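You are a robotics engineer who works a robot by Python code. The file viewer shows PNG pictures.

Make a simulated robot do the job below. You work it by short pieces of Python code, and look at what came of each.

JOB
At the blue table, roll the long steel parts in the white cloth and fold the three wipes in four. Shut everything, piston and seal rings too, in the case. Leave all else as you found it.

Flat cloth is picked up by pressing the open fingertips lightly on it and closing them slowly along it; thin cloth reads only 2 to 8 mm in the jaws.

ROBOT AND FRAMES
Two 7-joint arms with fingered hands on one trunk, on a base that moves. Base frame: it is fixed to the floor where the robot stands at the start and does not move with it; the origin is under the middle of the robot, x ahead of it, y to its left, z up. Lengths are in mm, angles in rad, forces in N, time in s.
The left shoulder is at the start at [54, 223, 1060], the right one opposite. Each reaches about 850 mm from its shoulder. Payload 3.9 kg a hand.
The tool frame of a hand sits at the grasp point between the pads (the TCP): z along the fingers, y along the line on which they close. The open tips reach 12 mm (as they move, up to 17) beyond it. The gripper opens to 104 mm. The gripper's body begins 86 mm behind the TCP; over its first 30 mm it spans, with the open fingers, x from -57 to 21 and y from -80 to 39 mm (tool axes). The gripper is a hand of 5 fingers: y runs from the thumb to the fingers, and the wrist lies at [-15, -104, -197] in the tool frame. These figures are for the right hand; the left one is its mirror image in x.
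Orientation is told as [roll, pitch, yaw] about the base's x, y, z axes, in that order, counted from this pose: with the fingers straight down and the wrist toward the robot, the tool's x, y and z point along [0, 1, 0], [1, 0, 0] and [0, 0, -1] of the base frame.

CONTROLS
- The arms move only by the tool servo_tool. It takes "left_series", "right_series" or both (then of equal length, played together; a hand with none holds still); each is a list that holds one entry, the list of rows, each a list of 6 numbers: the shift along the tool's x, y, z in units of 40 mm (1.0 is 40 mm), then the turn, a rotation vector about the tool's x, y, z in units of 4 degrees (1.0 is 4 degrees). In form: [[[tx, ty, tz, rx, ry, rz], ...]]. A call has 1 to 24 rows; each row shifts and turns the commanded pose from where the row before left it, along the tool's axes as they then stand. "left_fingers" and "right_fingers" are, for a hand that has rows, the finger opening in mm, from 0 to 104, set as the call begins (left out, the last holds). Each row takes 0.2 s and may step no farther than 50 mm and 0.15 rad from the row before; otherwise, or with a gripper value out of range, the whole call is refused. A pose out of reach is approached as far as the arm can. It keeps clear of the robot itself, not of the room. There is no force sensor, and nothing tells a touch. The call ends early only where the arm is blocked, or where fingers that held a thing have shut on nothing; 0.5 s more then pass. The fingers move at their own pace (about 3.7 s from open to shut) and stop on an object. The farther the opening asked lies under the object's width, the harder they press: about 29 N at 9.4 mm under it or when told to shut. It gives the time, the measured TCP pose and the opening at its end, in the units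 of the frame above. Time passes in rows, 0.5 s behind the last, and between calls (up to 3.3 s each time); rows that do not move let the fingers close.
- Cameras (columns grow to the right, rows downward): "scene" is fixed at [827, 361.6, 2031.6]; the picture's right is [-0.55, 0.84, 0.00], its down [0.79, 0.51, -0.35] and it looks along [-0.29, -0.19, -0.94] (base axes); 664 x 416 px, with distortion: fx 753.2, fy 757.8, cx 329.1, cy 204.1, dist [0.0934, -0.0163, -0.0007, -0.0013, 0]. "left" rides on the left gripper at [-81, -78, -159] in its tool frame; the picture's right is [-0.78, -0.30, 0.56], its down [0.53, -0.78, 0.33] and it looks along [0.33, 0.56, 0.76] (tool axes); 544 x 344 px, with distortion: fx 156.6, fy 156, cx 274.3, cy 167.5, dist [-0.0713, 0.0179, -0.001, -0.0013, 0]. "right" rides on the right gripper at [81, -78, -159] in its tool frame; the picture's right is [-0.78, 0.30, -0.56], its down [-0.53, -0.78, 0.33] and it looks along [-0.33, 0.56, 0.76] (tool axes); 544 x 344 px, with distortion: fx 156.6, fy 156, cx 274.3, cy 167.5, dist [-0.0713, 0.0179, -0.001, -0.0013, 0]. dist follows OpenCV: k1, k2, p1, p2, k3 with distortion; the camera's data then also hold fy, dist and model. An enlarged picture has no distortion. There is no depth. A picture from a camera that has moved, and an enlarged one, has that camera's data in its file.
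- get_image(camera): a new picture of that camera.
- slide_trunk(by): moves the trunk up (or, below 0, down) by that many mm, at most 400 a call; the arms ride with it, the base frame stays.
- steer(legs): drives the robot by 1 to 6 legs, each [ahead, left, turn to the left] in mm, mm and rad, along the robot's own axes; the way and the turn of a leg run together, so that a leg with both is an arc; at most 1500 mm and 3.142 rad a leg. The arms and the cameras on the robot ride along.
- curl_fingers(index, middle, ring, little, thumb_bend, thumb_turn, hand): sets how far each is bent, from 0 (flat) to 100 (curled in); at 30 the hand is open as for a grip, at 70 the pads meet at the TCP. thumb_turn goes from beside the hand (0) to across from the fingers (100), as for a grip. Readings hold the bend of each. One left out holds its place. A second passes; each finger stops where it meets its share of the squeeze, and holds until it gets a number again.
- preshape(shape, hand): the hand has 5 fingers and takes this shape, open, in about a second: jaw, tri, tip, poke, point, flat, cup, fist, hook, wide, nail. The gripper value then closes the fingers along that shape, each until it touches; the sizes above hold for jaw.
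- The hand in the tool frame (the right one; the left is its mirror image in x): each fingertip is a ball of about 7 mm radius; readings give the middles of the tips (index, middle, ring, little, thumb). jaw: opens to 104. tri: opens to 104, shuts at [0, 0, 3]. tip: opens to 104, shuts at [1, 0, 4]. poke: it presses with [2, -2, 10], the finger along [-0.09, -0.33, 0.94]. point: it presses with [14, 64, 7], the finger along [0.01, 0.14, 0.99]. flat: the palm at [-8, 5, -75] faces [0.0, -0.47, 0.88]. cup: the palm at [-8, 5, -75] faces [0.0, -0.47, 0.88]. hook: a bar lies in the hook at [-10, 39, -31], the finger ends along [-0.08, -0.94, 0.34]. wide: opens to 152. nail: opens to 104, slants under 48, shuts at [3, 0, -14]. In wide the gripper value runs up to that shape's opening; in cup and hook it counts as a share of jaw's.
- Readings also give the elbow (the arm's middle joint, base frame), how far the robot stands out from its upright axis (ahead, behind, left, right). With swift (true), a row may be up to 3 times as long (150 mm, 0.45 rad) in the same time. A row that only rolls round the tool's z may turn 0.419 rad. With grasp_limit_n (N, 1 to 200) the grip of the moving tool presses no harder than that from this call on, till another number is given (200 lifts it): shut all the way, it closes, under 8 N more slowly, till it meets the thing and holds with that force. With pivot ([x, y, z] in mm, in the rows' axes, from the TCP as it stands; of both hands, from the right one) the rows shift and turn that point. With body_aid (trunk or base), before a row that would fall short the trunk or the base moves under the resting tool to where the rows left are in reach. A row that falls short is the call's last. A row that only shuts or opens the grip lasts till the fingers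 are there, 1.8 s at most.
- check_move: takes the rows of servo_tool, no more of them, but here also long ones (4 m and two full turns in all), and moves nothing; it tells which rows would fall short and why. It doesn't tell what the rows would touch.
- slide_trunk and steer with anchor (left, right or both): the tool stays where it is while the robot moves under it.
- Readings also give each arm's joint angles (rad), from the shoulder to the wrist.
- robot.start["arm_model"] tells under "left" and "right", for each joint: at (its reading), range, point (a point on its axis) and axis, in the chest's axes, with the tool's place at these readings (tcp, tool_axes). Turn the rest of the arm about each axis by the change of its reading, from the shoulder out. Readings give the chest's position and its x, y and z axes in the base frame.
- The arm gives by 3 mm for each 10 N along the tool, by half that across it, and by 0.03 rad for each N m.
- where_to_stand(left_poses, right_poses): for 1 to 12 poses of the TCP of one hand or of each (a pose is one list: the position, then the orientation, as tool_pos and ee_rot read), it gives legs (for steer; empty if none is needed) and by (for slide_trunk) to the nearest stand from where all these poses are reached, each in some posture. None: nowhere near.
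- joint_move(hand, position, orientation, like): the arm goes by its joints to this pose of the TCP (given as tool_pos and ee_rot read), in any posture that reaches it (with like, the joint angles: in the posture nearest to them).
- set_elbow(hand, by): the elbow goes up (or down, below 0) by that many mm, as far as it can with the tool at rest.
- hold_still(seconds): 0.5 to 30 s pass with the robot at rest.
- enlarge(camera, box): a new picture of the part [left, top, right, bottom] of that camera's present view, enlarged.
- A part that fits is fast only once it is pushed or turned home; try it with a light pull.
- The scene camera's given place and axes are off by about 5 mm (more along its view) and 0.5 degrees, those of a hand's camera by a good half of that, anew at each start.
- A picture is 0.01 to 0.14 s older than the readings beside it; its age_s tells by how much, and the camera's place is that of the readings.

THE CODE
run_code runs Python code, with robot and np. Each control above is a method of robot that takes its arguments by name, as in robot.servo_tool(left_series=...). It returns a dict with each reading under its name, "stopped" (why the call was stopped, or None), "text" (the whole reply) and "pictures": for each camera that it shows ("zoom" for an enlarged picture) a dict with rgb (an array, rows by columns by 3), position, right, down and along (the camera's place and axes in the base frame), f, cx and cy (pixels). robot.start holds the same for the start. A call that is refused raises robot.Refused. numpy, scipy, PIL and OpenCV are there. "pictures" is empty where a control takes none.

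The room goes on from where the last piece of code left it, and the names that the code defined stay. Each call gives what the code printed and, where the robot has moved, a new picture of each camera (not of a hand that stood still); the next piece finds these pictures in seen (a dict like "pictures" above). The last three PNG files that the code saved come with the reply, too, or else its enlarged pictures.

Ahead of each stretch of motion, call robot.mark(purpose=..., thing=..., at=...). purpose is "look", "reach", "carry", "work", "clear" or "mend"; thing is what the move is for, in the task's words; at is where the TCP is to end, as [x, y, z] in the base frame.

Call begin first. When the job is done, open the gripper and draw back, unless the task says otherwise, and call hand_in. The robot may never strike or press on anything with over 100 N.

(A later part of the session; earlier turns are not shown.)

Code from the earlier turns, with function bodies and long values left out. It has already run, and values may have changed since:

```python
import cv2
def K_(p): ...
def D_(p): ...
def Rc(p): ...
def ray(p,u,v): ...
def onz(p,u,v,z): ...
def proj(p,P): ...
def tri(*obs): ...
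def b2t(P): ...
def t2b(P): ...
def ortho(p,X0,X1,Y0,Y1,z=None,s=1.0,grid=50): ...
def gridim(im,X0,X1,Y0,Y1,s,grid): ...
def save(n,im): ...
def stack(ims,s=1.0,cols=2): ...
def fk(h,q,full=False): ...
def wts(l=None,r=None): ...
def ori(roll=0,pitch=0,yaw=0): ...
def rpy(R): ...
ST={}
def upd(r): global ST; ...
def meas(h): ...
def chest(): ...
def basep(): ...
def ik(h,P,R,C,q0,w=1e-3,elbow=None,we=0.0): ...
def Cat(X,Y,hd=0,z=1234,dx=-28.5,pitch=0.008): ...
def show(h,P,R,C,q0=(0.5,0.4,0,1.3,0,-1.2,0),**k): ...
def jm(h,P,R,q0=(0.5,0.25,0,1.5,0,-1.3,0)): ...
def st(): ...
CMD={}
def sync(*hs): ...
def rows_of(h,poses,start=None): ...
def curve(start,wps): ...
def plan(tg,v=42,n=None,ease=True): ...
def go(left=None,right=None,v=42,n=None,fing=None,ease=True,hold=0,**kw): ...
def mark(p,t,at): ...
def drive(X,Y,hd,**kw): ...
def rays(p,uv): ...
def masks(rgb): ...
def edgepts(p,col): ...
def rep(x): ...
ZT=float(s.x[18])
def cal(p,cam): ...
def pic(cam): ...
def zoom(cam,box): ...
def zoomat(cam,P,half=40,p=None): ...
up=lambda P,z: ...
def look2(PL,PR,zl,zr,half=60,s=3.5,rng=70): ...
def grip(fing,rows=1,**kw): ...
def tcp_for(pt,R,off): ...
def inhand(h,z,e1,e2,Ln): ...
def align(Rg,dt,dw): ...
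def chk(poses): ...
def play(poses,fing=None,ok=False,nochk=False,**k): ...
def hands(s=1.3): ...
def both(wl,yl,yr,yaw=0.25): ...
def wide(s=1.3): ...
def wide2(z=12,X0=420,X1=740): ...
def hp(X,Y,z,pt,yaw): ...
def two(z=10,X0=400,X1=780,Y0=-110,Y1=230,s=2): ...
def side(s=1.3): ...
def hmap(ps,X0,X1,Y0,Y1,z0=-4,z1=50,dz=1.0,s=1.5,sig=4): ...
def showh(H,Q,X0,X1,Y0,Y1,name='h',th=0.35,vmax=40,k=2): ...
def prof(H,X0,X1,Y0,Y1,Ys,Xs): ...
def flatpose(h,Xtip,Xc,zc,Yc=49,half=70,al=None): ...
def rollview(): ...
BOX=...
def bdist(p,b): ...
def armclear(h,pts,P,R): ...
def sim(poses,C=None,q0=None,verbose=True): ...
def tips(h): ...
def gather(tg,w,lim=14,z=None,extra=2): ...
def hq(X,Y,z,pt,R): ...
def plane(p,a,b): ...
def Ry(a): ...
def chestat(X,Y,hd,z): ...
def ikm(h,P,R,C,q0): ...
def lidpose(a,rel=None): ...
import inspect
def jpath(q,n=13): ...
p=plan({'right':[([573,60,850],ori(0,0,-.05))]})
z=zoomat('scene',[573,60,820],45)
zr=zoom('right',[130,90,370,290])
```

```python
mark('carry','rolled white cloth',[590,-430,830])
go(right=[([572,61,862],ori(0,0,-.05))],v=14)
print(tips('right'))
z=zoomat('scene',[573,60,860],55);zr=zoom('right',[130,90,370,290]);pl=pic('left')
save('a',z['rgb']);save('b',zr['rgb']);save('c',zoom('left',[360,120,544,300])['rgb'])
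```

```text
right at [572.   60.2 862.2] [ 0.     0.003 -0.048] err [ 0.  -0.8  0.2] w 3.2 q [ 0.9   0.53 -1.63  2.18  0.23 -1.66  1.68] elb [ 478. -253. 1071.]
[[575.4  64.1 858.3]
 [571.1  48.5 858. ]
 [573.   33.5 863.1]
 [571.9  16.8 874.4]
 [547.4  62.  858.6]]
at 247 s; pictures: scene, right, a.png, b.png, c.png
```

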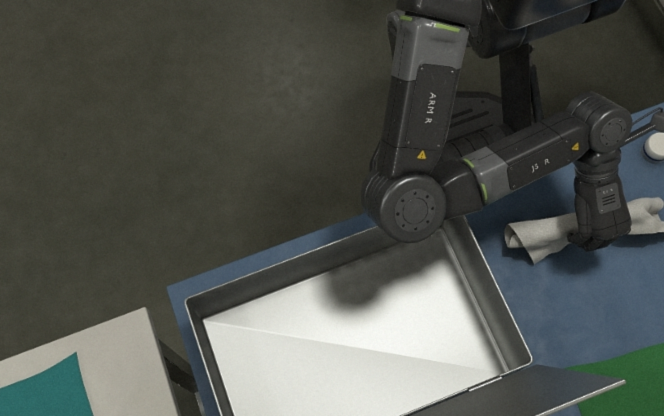

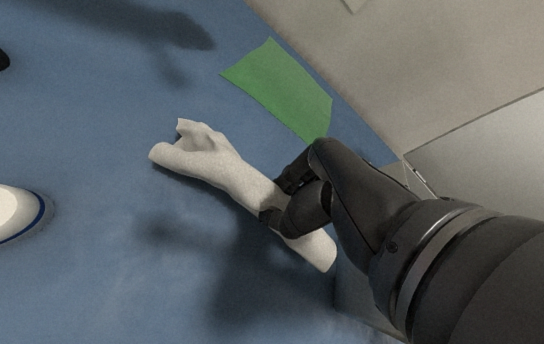

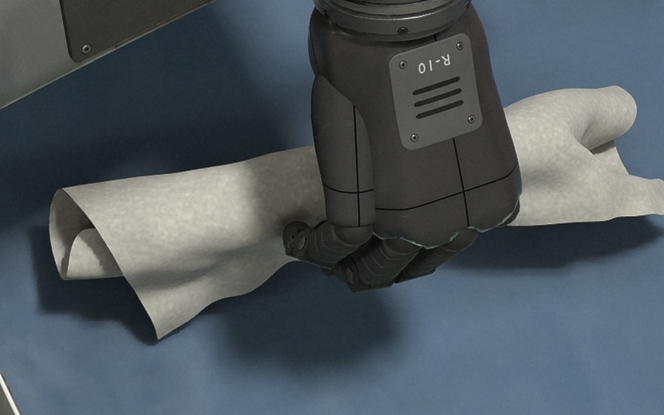

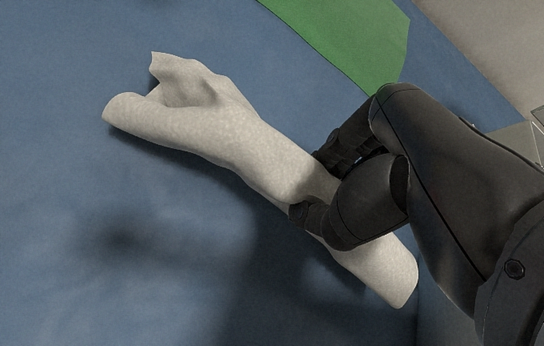

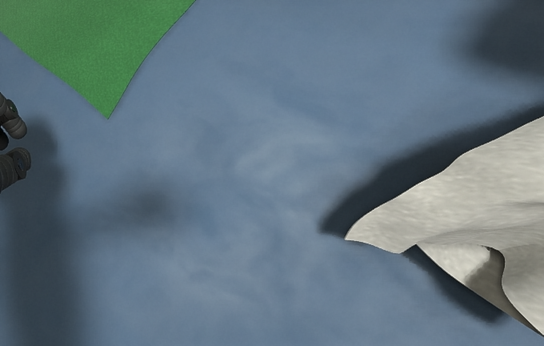

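```python
zr=zoom('right',[190,140,340,280]);z1=zoom('scene',[490,190,590,280]);z2=zoom('scene',[580,175,664,255]);zl=zoom('left',[460,170,544,300])
save('a',cv2.resize(zr['rgb'],None,fx=2,fy=2,interpolation=cv2.INTER_CUBIC));save('b',np.hstack([cv2.resize(z['rgb'],(560,500)) for z in(z1,z2)]));save('c',cv2.resize(zl['rgb'],None,fx=1.6,fy=1.6))
print(zr['rgb'].shape,z1['rgb'].shape,z2['rgb'].shape,zl['rgb'].shape)
```

```text
(346, 544, 3) (415, 664, 3) (415, 664, 3) (346, 544, 3)
at 247 s; pictures: a.png, b.png, c.png
```

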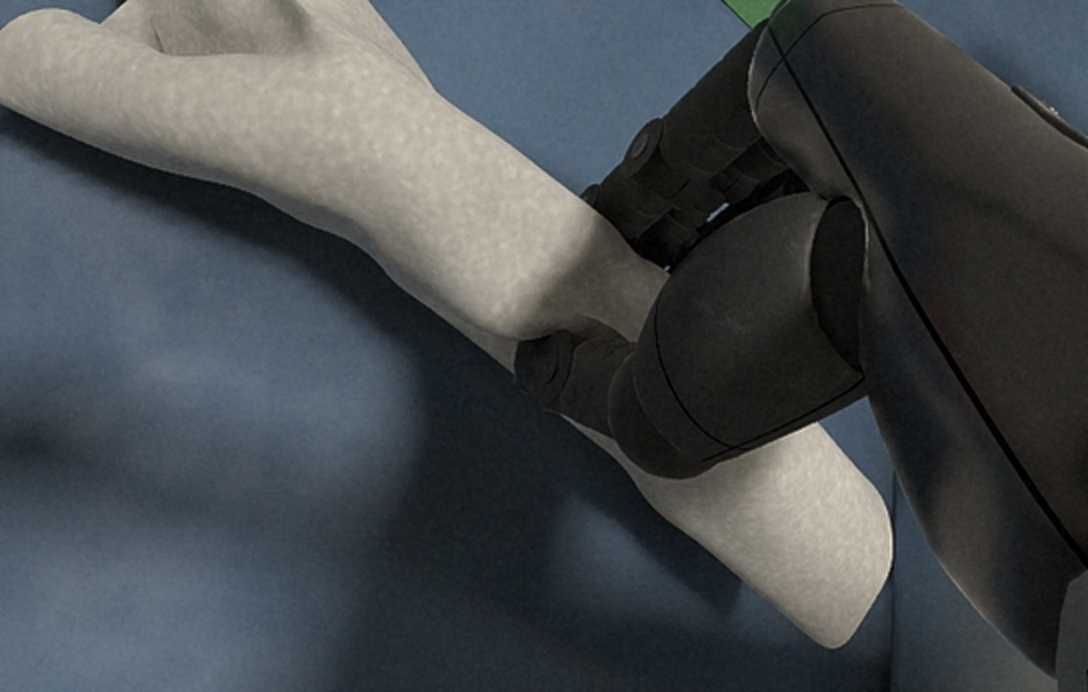

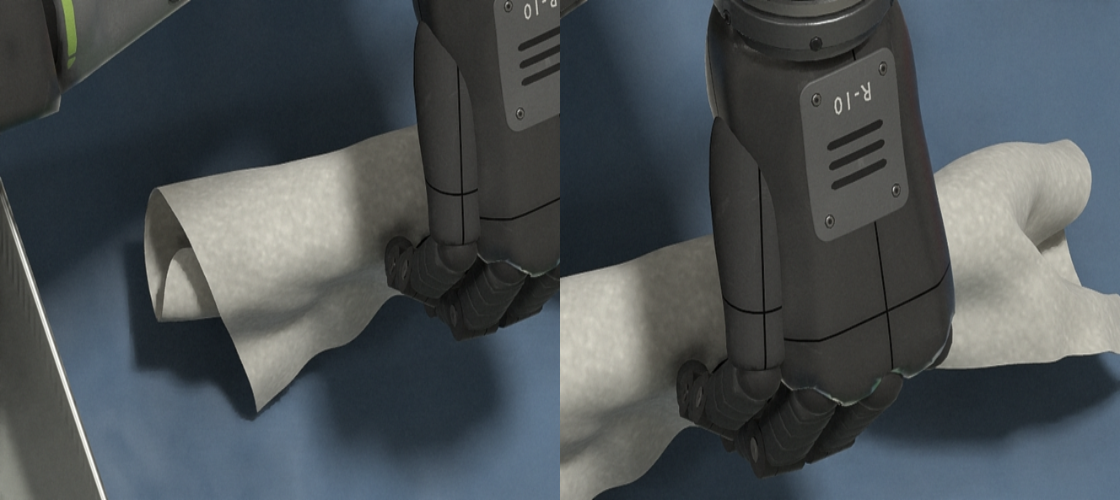

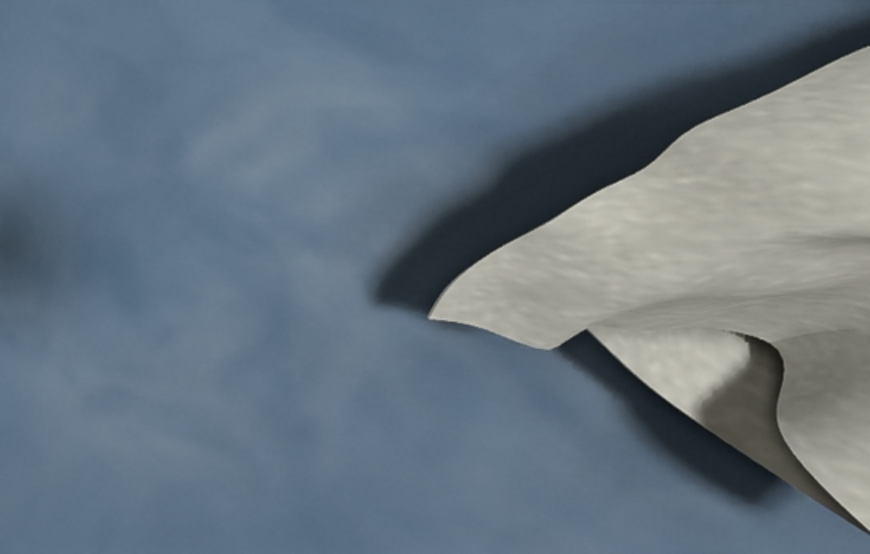

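```python
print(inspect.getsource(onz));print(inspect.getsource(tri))
for u,v in [(200,185),(340,238),(400,282),(505,365),(620,460),(700,540),(830,645)]:
    print((u,v),[np.round(onz(zr,u/2,v/2,z)) for z in (800,820,840)])
S=lambda u,v:(u*664/560,v*415/500)
for nm,(u,v) in dict(botcorner=(160,320),looptop=(158,190),innertop=(185,250),flapc=(258,410),sh1=(135,362),sh2=(130,243),sh3=(255,418)).items():
    print(nm,[np.round(onz(z1,*S(u,v),z)) for z in (798,820,840)])
print('tri botcorner',tri((z1,*S(160,320)),(zr,830/2,645/2)))
print('tri looptop',tri((z1,*S(150,200)),(zr,890/2,540/2)))
```

```text
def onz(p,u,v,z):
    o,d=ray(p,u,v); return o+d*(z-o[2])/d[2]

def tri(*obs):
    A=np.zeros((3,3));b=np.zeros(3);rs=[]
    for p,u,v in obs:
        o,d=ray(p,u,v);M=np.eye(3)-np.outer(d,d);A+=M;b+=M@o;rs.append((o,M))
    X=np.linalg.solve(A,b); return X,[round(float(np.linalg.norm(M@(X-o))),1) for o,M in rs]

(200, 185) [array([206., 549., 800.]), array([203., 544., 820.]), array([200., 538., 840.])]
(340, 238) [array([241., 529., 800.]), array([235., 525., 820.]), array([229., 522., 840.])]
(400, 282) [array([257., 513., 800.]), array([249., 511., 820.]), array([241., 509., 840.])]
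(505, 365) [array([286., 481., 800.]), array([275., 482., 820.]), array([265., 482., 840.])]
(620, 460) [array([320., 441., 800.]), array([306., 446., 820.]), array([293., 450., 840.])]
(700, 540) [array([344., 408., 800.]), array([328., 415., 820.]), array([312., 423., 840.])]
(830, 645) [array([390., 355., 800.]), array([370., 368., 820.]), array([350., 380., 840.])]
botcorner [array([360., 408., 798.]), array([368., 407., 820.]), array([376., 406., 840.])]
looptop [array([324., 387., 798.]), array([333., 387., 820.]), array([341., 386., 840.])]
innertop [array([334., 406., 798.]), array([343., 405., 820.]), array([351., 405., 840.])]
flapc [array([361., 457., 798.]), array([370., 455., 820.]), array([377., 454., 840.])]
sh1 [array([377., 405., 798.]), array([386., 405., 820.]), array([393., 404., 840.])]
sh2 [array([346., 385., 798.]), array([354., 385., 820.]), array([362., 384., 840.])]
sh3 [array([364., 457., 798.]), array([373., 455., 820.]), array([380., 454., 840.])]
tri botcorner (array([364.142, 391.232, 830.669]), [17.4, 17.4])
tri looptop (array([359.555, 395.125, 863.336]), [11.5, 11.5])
at 247 s; pictures: none, as the robot has not moved
```

```python
oz=lambda p,u,v,z:b2t(onz(p,u,v,z))
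for u,v in [(200,185),(340,238),(400,282),(505,365),(620,460),(700,540),(830,645)]:
    print((u,v),[np.round(oz(zr,u/2,v/2,z)) for z in (800,820,840)])
for nm,(u,v) in dict(botcorner=(160,320),looptop=(158,190),innertop=(185,250),flapc=(258,410),sh1=(135,362),sh2=(130,243),sh3=(255,418)).items():
    print(nm,[np.round(oz(z1,*S(u,v),z)) for z in (798,820,840)])
z=zoom('scene',[480,180,664,310])
save('a',np.vstack([ortho(z,500,680,-120,240,z=ZT,s=2.5,grid=20),ortho(zoom('right',[130,90,370,290]),500,680,-120,240,z=ZT,s=2.5,grid=20)]))
```

```text
(200, 185) [array([567., 150., 800.]), array([561., 150., 820.]), array([554., 149., 840.])]
(340, 238) [array([571., 110., 800.]), array([564., 113., 820.]), array([558., 116., 840.])]
(400, 282) [array([567.,  88., 800.]), array([560.,  93., 820.]), array([554.,  98., 840.])]
(505, 365) [array([557.,  46., 800.]), array([552.,  55., 820.]), array([547.,  64., 840.])]
(620, 460) [array([545.,  -4., 800.]), array([541.,   9., 820.]), array([536.,  23., 840.])]
(700, 540) [array([531., -44., 800.]), array([528., -27., 820.]), array([525.,  -9., 840.])]
(830, 645) [array([ 515., -111.,  800.]), array([514., -88., 820.]), array([512., -65., 840.])]
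botcorner [array([541., -57., 798.]), array([545., -64., 820.]), array([549., -71., 840.])]
looptop [array([503., -39., 798.]), array([508., -47., 820.]), array([512., -54., 840.])]
innertop [array([525., -37., 798.]), array([529., -44., 820.]), array([533., -51., 840.])]
flapc [array([582., -29., 798.]), array([585., -37., 820.]), array([588., -44., 840.])]
sh1 [array([549., -72., 798.]), array([553., -79., 820.]), array([557., -86., 840.])]
sh2 [array([514., -58., 798.]), array([519., -66., 820.]), array([523., -72., 840.])]
sh3 [array([584., -32., 798.]), array([587., -40., 820.]), array([590., -47., 840.])]
at 247 s; pictures: a.png
```

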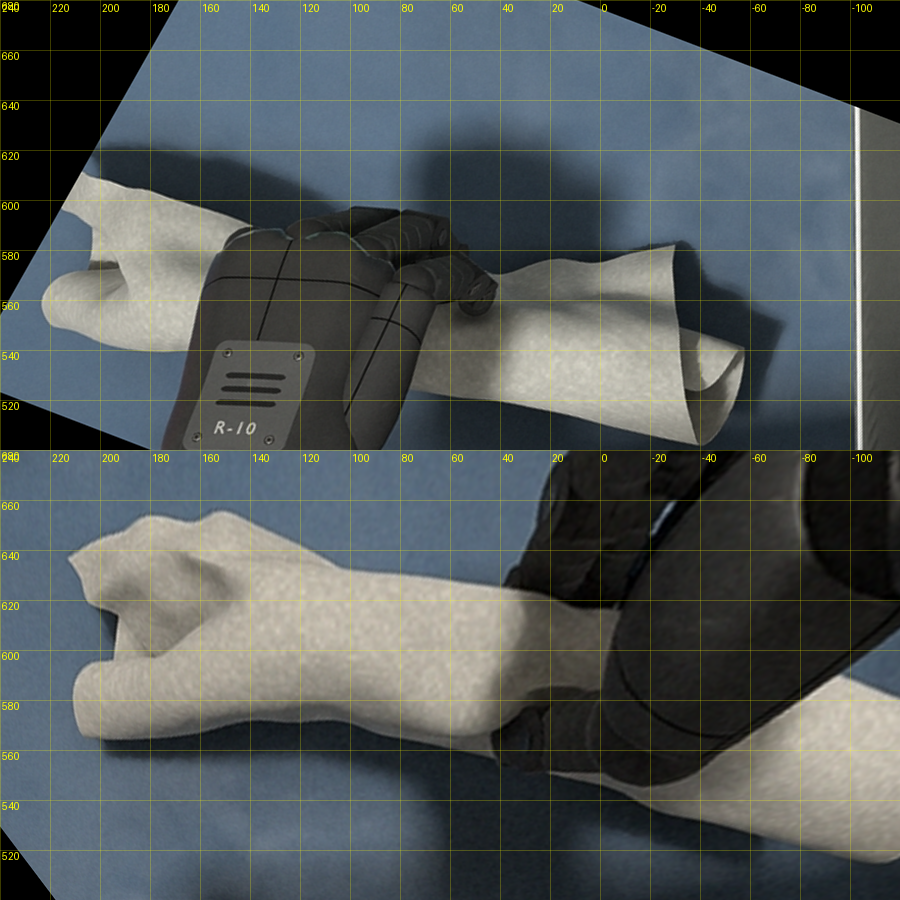

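```python
A0=zoom('right',[190,140,340,280])['rgb'];B0=zoom('scene',[490,190,590,280])['rgb']
upd(robot.hold_still(seconds=2.0))
A1=zoom('right',[190,140,340,280])['rgb'];B1=zoom('scene',[490,190,590,280])['rgb']
g=lambda a:cv2.GaussianBlur(cv2.cvtColor(a,cv2.COLOR_RGB2GRAY),(0,0),1)
save('a',np.dstack([g(A0),g(A1),g(A1)]));save('b',np.dstack([g(B0),g(B1),g(B1)]))
print(ST['right_gripper_width'],tips('right'))
```

```text
3.2 [[575.4  64.3 858.2]
 [571.8  50.  857.2]
 [574.2  32.6 862.5]
 [571.8  17.  874.3]
 [547.3  62.3 858.5]]
at 249 s; pictures: scene, a.png, b.png
```

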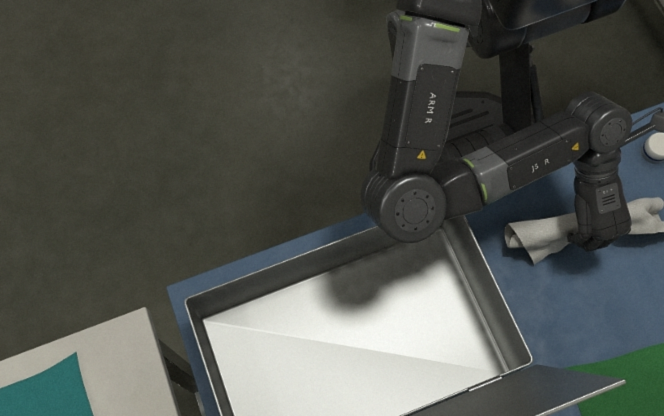

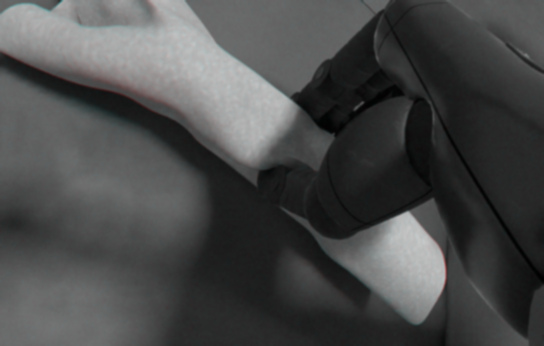

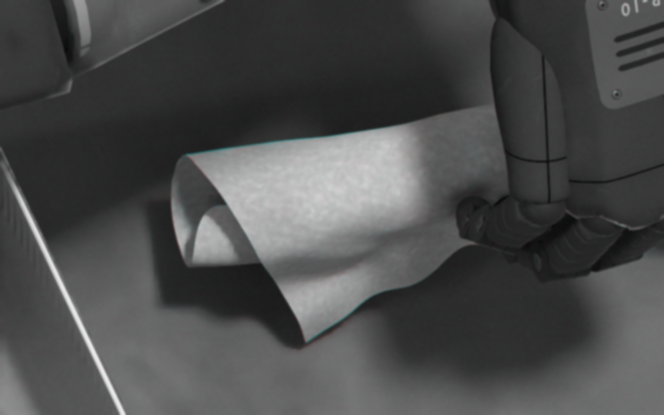

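```python
go(right=[([576,58,905],ori(0,0.0,-.05))],v=16)
A2=zoom('right',[190,140,340,280])['rgb']
save('a',np.dstack([g(A1),g(A2),g(A2)]))
z=zoom('scene',[480,180,664,310]);save('b',z['rgb'])
print(tips('right'))
```

```text
right at [575.5  57.7 905.1] [ 0.     0.004 -0.046] err [-0.5 -0.3  0.1] w 3.5 q [ 0.97  0.54 -1.57  2.26  0.33 -1.74  1.66] elb [ 491. -255. 1089.]
[[578.8  61.7 901.2]
 [575.3  47.3 900.2]
 [577.8  30.  905.5]
 [575.4  14.4 917.3]
 [550.8  59.5 901.5]]
at 250 s; pictures: scene, right, a.png, b.png
```

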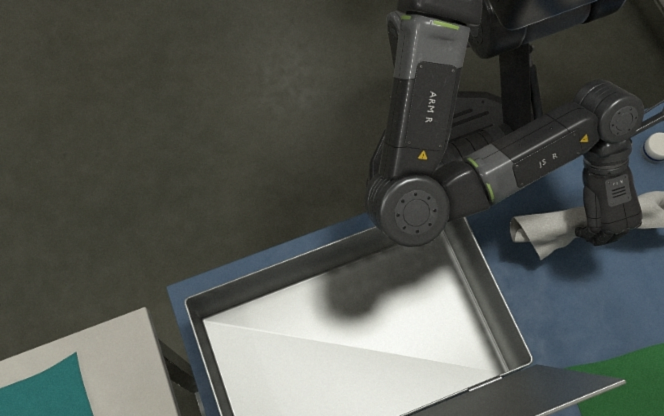

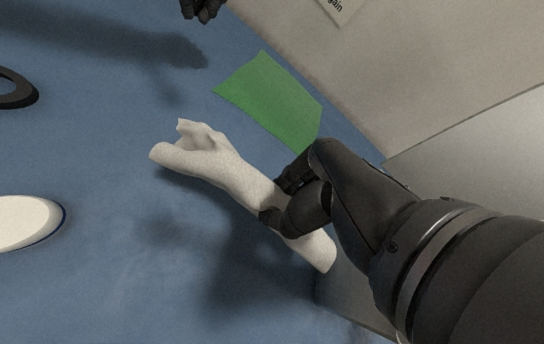

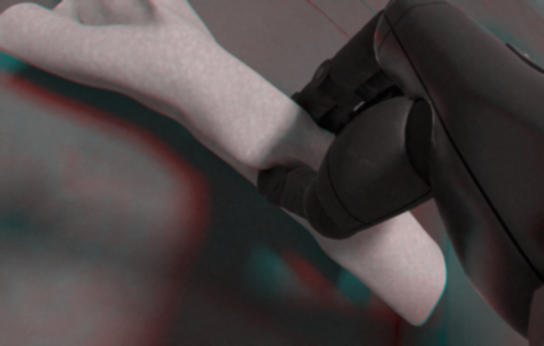

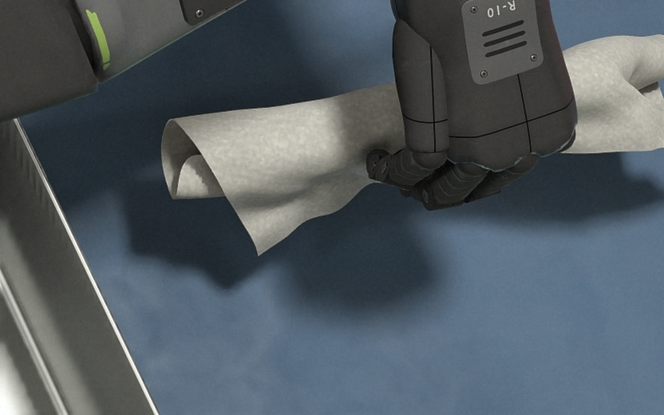

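```python
for nm,(u,v) in dict(bot=(173,198),sh=(124,250),flap=(259,255),shf=(228,291)).items(): print(nm,oz(z,u,v,798).round(1))
Wc=[([592,30,985],ori(0,.03,-.04)),([598,-90,1022],ori(0,.15,-.02)),([570,-300,1020],ori(0,.3,0.02)),([535,-425,985],ori(0,.42,0.05)),([520,-440,890],ori(0,.45,0.05))]
p=plan({'right':Wc},v=32)
BOX['case']=([460,-585,790],[466,-140,941]);BOX['caseL']=([460,-146,790],[732,-140,941]);BOX['caseR']=([460,-585,790],[732,-579,941]);BOX['caseF']=([726,-585,790],[732,-140,941])
sim(p);print(len(p['right']))
try: chk(p);print('ok')
except Exception as e: print(e)
sim(plan({'right':Wc+[([522,-440,832],ori(0,.45,.05))]},v=32))
# roll ends in the tool frame
zz=zoom('scene',[480,170,664,300]);save('a',ortho(zz,480,680,-120,240,z=895,s=3,grid=20))
```

```text
bot [535.2 -44.5 798. ]
sh [551.8 -80.9 798. ]
flap [579.6 -15.9 798. ]
shf [591.4 -39.7 798. ]
right q [ 0.93  1.65 -1.43  1.65  1.6  -0.87 -0.06] elb [ 248. -435. 1259.] ikerr 0.0 {'case': 50, 'caseR': 89}
22
ok
right q [ 0.87  1.55 -1.51  1.54  1.59 -0.73 -0.07] elb [ 273. -434. 1237.] ikerr 0.0 {'case': 37, 'table': 89, 'caseR': 80}
at 251 s; pictures: scene, a.png
```

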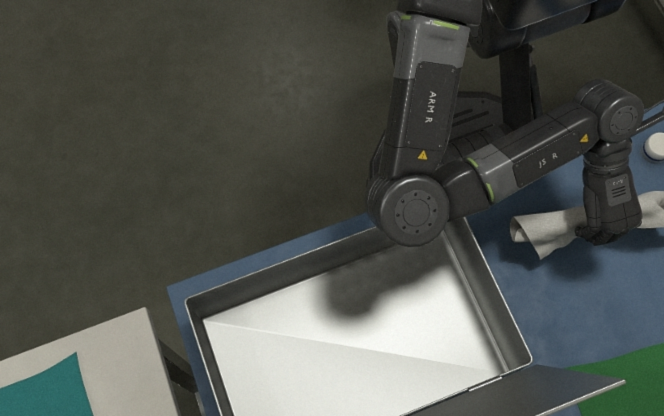

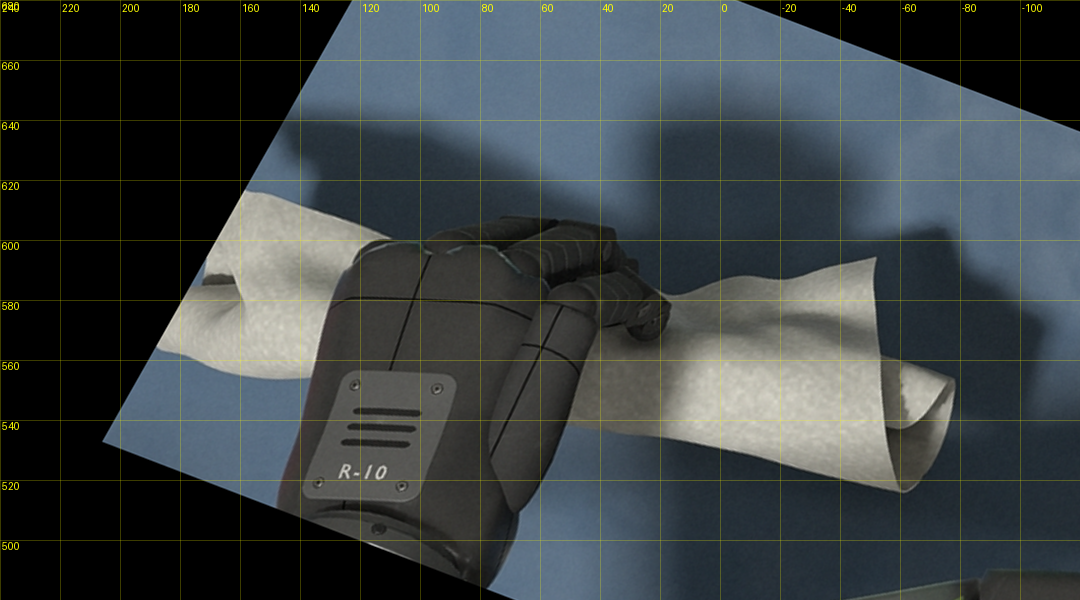

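```python
Wc=[([590,48,972],ori(0,.02,-.04)),([600,-10,1016],ori(0,.08,-.02)),([598,-130,1024],ori(0,.16,0.02)),([570,-310,1015],ori(0,.28,0.06)),([538,-420,972],ori(0,.38,0.09)),([522,-430,880],ori(0,.42,0.09))]
p=plan({'right':Wc},v=32);sim(p)
mark('carry','rolled white cloth',[530,-430,828])
r=play(p)
print(tips('right'))
z=zoomat('scene',[540,-420,850],75);zr=zoom('right',[130,90,370,290])
save('a',z['rgb']);save('b',zr['rgb'])
```

```text
right q [ 0.91  1.65 -1.45  1.67  1.58 -0.81 -0.07] elb [ 249. -435. 1258.] ikerr 0.0 {'case': 45}
right at [ 523.3 -430.9  880. ] [-0.     0.419  0.092] err [ 1.3 -0.9  0. ] w 3.0 q [ 0.88  1.64 -1.42  1.67  1.58 -0.8  -0.07] elb [ 249. -433. 1260.]
[[ 524.2 -426.7  875.1]
 [ 522.8 -440.7  874.7]
 [ 529.2 -458.1  878.9]
 [ 533.9 -473.4  890.4]
 [ 498.9 -432.1  887.3]]
at 257 s; pictures: scene, right, a.png, b.png
```

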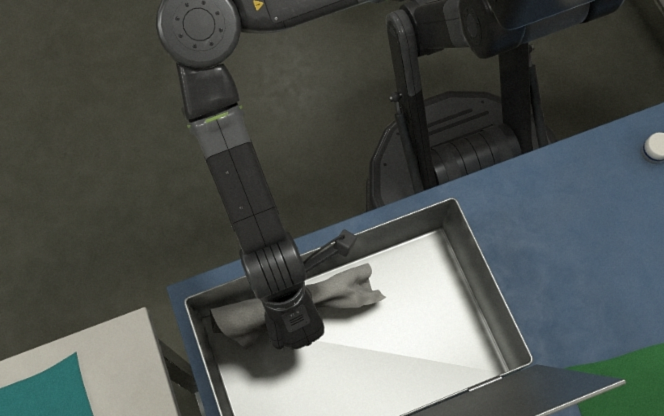

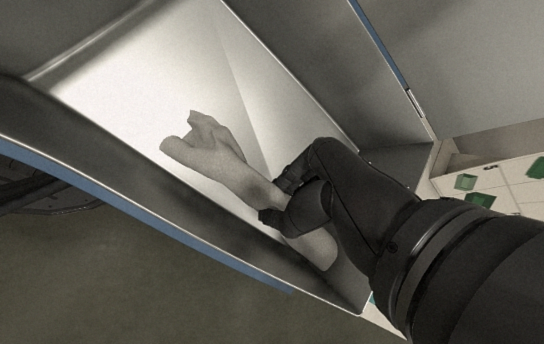

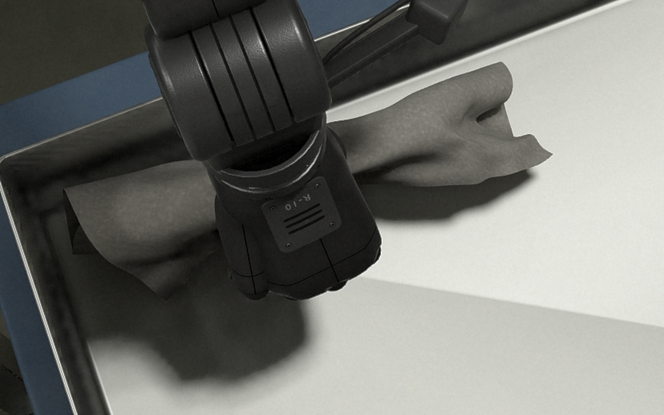

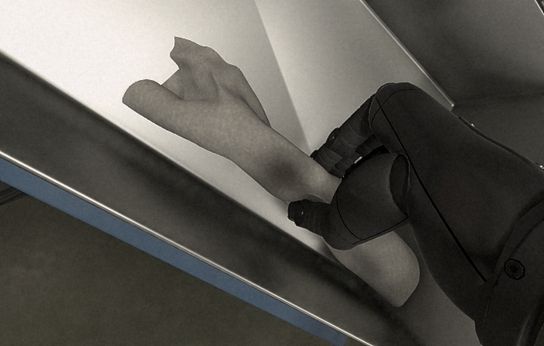

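```python
z=zoom('scene',[180,230,400,370])
save('a',ortho(z,450,640,-600,-240,z=862,s=3,grid=20))
zr=zoom('right',[100,60,370,300])
save('b',ortho(zr,450,640,-600,-240,z=862,s=3,grid=20))
```

```text
at 257 s; pictures: a.png, b.png
```

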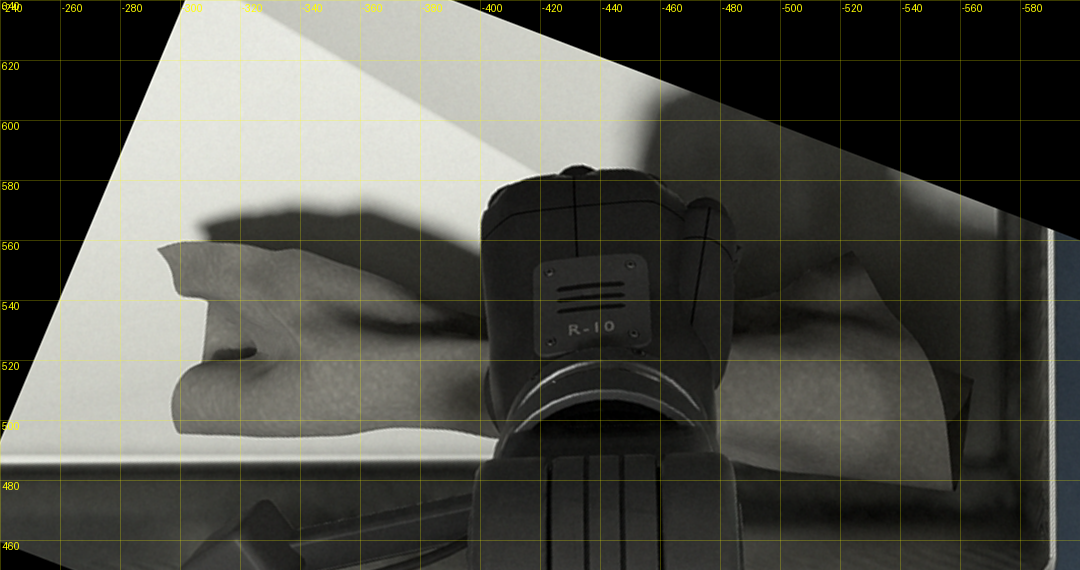

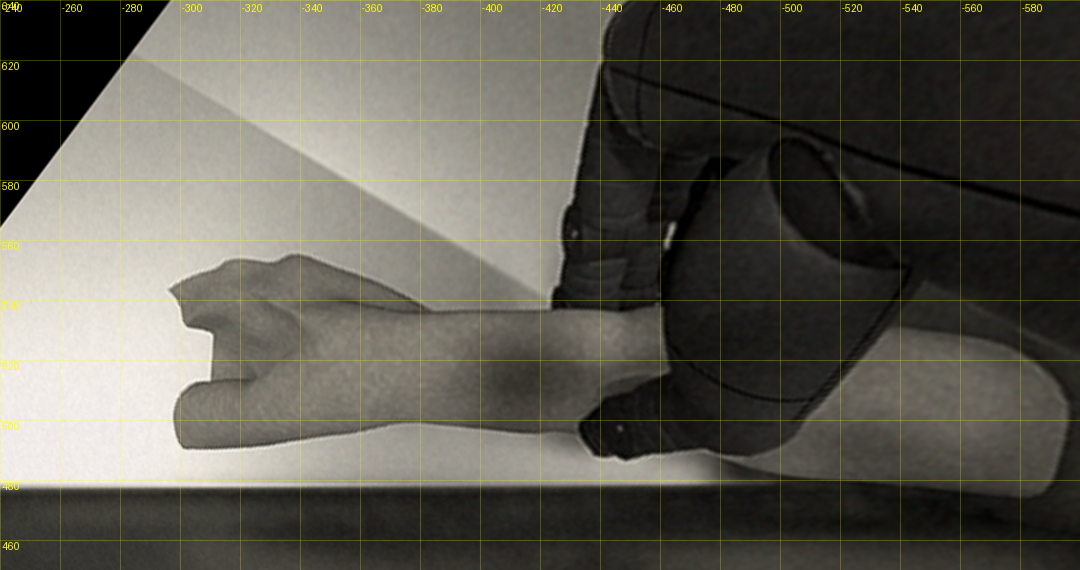

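```python
go(right=[([521,-428,862],ori(0,.48,.10)),([531,-428,843],ori(0,.55,.10)),([544,-428,829],ori(0,.6,.10))],v=14)
print(tips('right'))
z=zoom('scene',[180,230,400,370]);zr=zoom('right',[100,60,370,300])
save('a',ortho(z,450,640,-600,-240,z=820,s=3,grid=20));save('b',zr['rgb'])
```

```text
right at [ 545.1 -428.8  829.3] [0.    0.602 0.102] err [ 1.1 -0.8  0.3] w 3.2 q [ 0.88  1.4  -1.41  1.41  1.54 -0.99 -0.09] elb [ 312. -424. 1208.]
[[ 545.1 -424.7  824.3]
 [ 543.9 -438.8  826.4]
 [ 551.  -455.9  827.6]
 [ 557.9 -471.   838.3]
 [ 523.1 -429.7  839.6]]
at 259 s; pictures: scene, right, a.png, b.png
```

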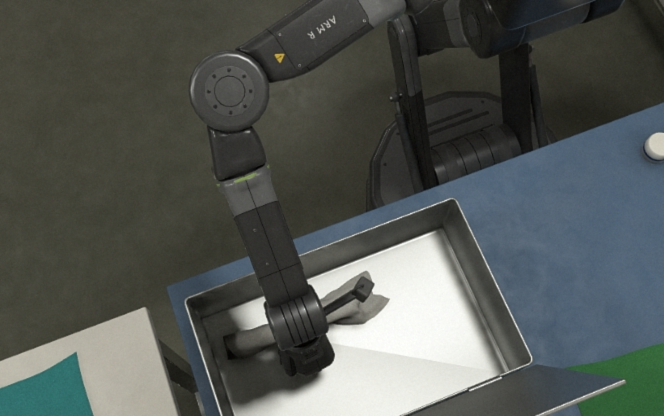

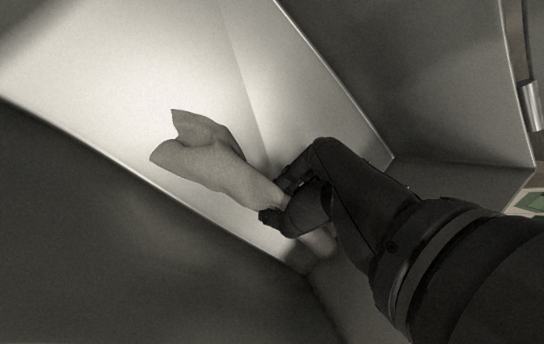

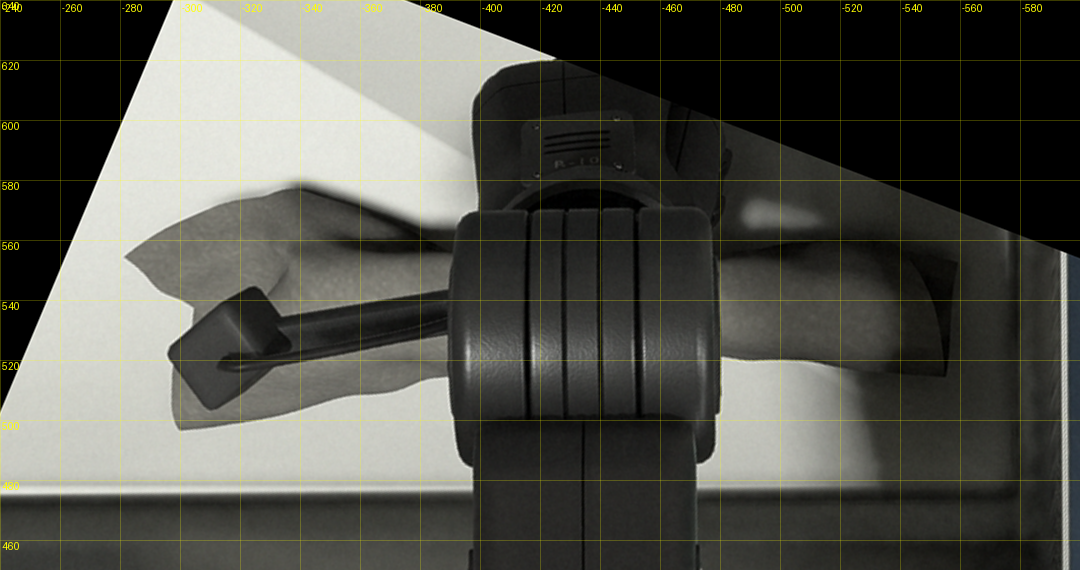

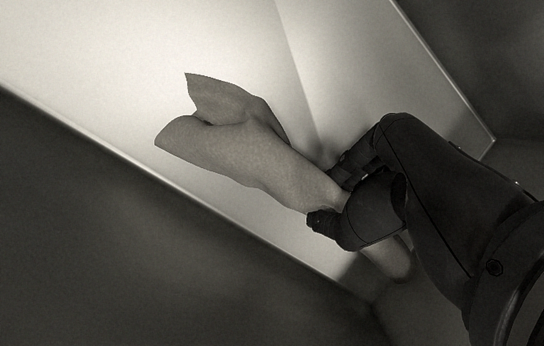

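```python
R=ori(0,.6,.10);P=np.array([546,-428,824.5])
go(right=[(P,R)],v=6)
mark('clear','rolled white cloth',[575,-380,990])
ps=[(P-R[:,1]*s,R) for s in (1,2.5,4,5.5,7,8)]
play({'right':ps},fing={'right':44})
print(tips('right'))
zr=zoom('right',[100,60,370,300]);save('b',zr['rgb'])
z=zoom('scene',[180,230,400,370]);save('a',ortho(z,450,640,-600,-240,z=820,s=3,grid=20))
```

```text
right at [ 547.  -429.3  824.8] [0.    0.602 0.1  ] err [ 1.  -1.3  0.3] w 3.5 q [ 0.87  1.38 -1.41  1.39  1.54 -0.98 -0.09] elb [ 315. -423. 1205.]
right at [ 541.1 -429.5  832.3] [-0.002  0.593  0.099] err [ 1.7 -0.8  3.3] w 45.4 q [ 0.87  1.41 -1.4   1.43  1.54 -0.98 -0.09] elb [ 307. -425. 1211.]
[[ 562.4 -421.5  811.1]
 [ 566.3 -437.4  811.2]
 [ 568.6 -454.5  815.5]
 [ 577.7 -468.2  825.5]
 [ 515.  -431.9  846.2]]
at 266 s; pictures: scene, right, b.png, a.png
```

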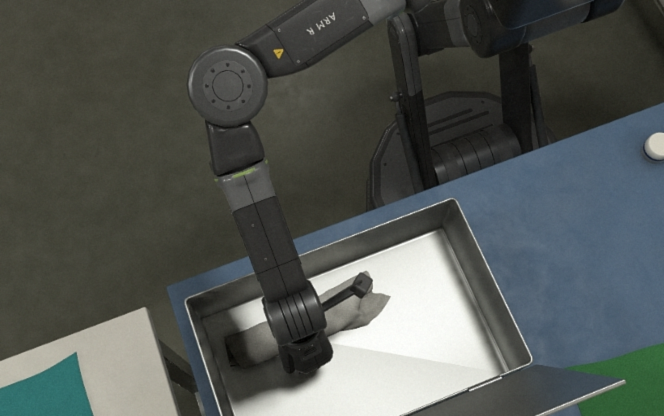

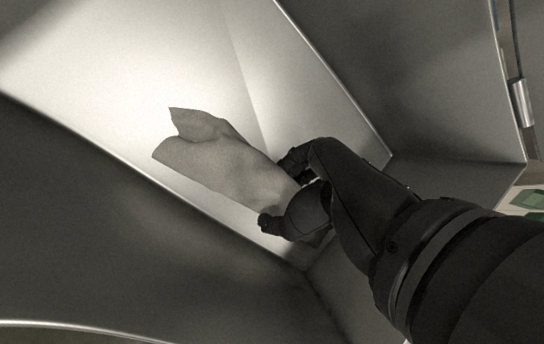

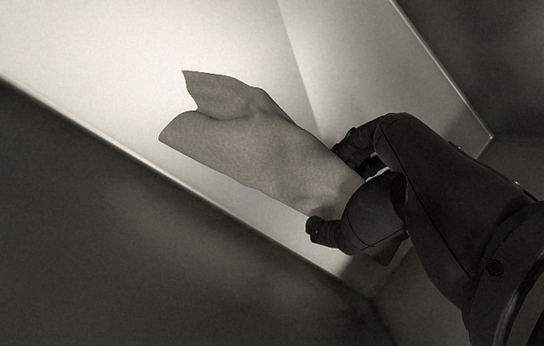

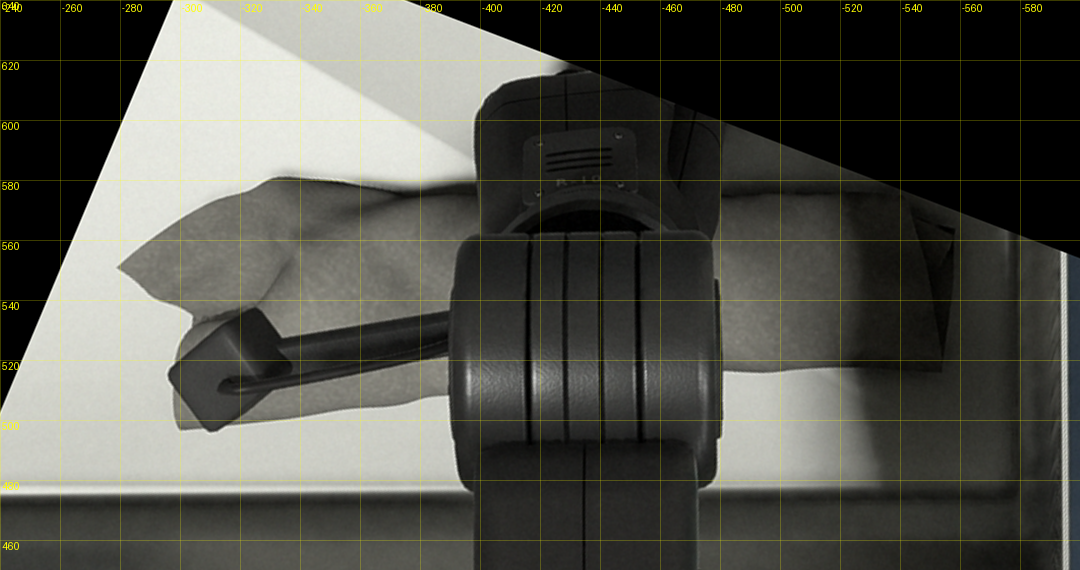

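```python
R=ori(0,.6,.10)
W=[([546,-428,836],R),([562,-428,845],R),([578,-427,872],ori(0,.55,.10)),([585,-405,950],ori(0,.42,.1)),([592,-300,1000],ori(0,.28,.12))]
p=plan({'right':W[:3]},v=12)
CM=CMD['right'];CMD['right']=p['right'][-1];p2=plan({'right':W[3:]+[([590,-80,1005],ori(0,.12,.25)),([535,130,965],ori(0,.03,.45)),([484,252,905],ori(0,0,.55))]},v=46);CMD['right']=CM
pp={'right':p['right']+p2['right']}
sim(pp);chk(pp);print(len(pp['right']))
```

```text
right q [ 0.95  0.02 -1.69  2.04  0.32 -1.64  1.38] elb [ 515.  -94. 1062.] ikerr 0.0 {'case': 60, 'table': 87, 'lid': 77, 'caseL': 51, 'caseF': 73}
25
at 266 s; pictures: scene
```

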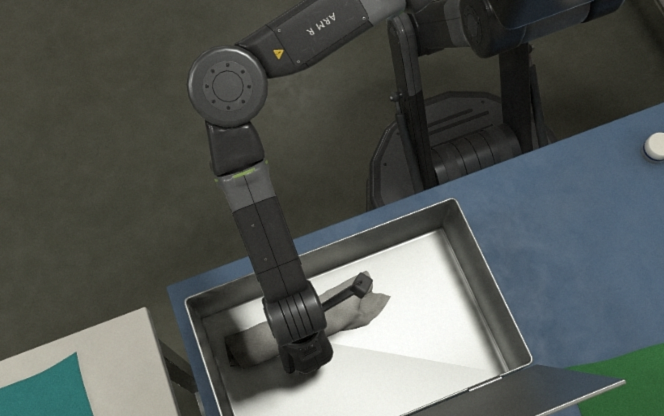

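```python
k=len(p['right'])+3
mark('clear','rolled white cloth',pp['right'][k-1][0])
play({'right':pp['right'][:k]})
mark('reach','piston',[480,262,818])
play({'right':pp['right'][k:]},fing={'right':70})
z=zoom('scene',[190,235,420,385]);save('a',ortho(z,450,640,-600,-240,z=820,s=3,grid=20))
zr=zoom('right',[160,120,330,290]);save('b',zr['rgb']);save('c',cv2.resize(z['rgb'],None,fx=1.6,fy=1.6,interpolation=cv2.INTER_CUBIC))
```

```text
right at [ 588.2 -384.2  969.7] [-0.002  0.381  0.111] err [ 0.6 -0.6 -0.3] w 45.1 q [ 1.02  1.57 -1.22  1.74  1.52 -1.11  0.07] elb [ 270. -433. 1251.]
right at [483.5 253.3 905.3] [-0.002  0.005  0.549] err [-0.5  1.3  0.3] w 67.8 q [ 0.97  0.02 -1.7   2.06  0.33 -1.64  1.4 ] elb [ 518.  -92. 1067.]
at 273 s; pictures: scene, right, a.png, b.png, c.png
```

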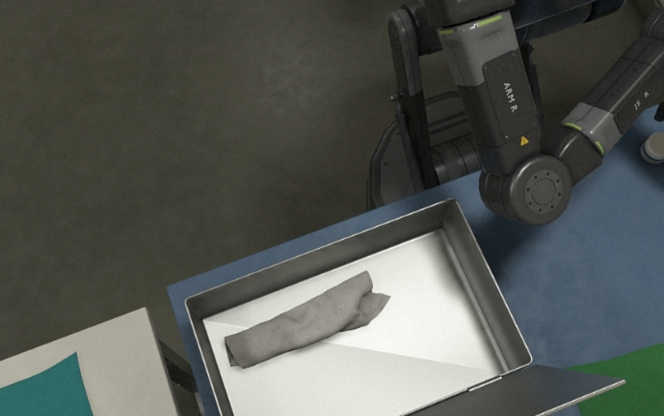

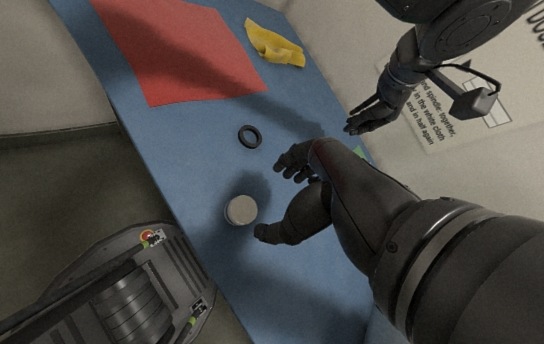

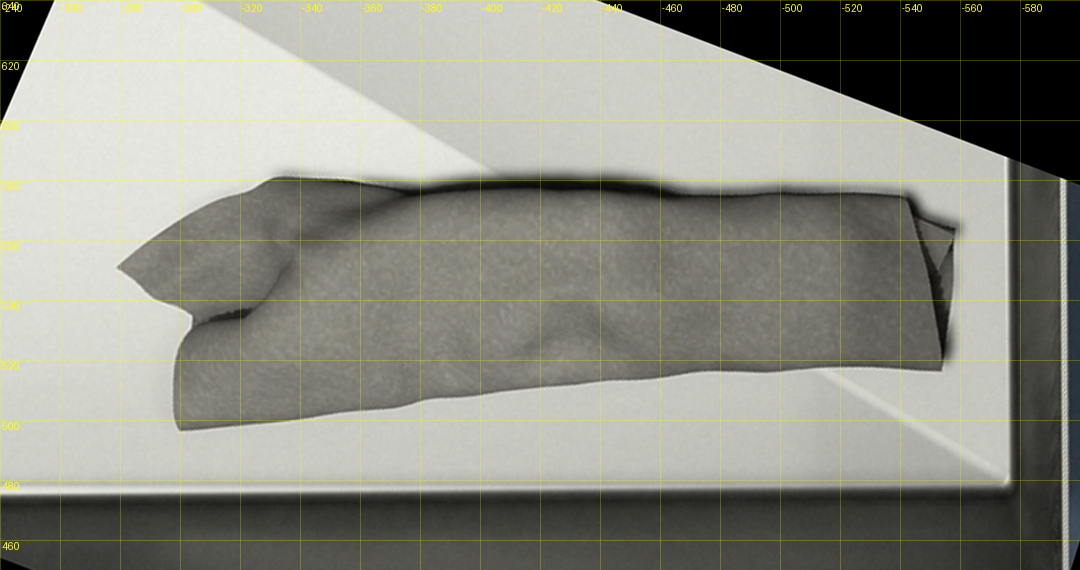

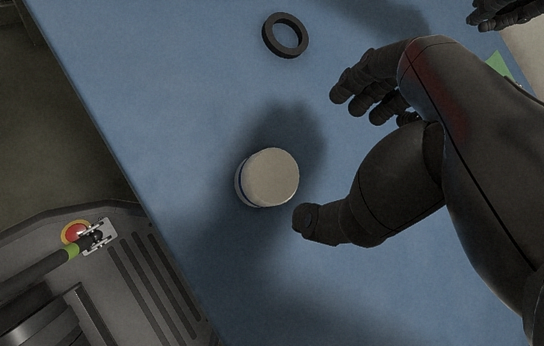

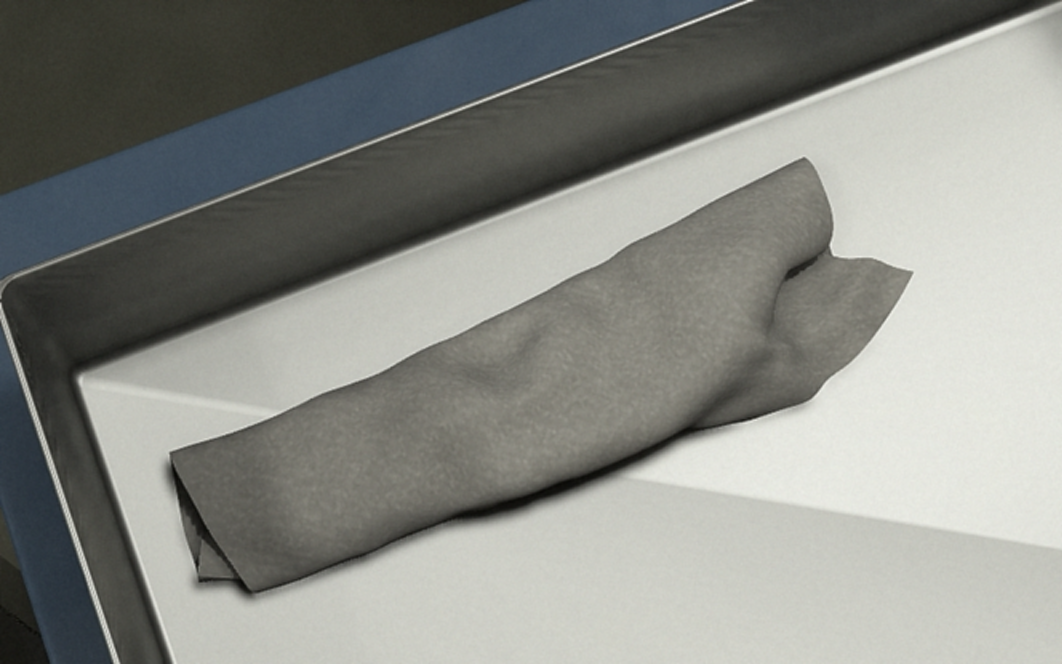

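```python
zr=zoom('right',[205,175,275,245]);zs=zoom('scene',[620,120,664,175]);zk=zoom('right',[220,110,280,165])
save('a',np.hstack([ortho(zr,430,530,210,310,z=ZT+30,s=5,grid=10),ortho(zs,430,530,210,310,z=ZT+30,s=5,grid=10)]))
save('b',np.hstack([ortho(zk,530,630,320,420,z=ZT+8,s=5,grid=10),cv2.resize(zk['rgb'],(786,500))]))
save('c',zr['rgb'])
```

```text
at 273 s; pictures: a.png, b.png, c.png
```

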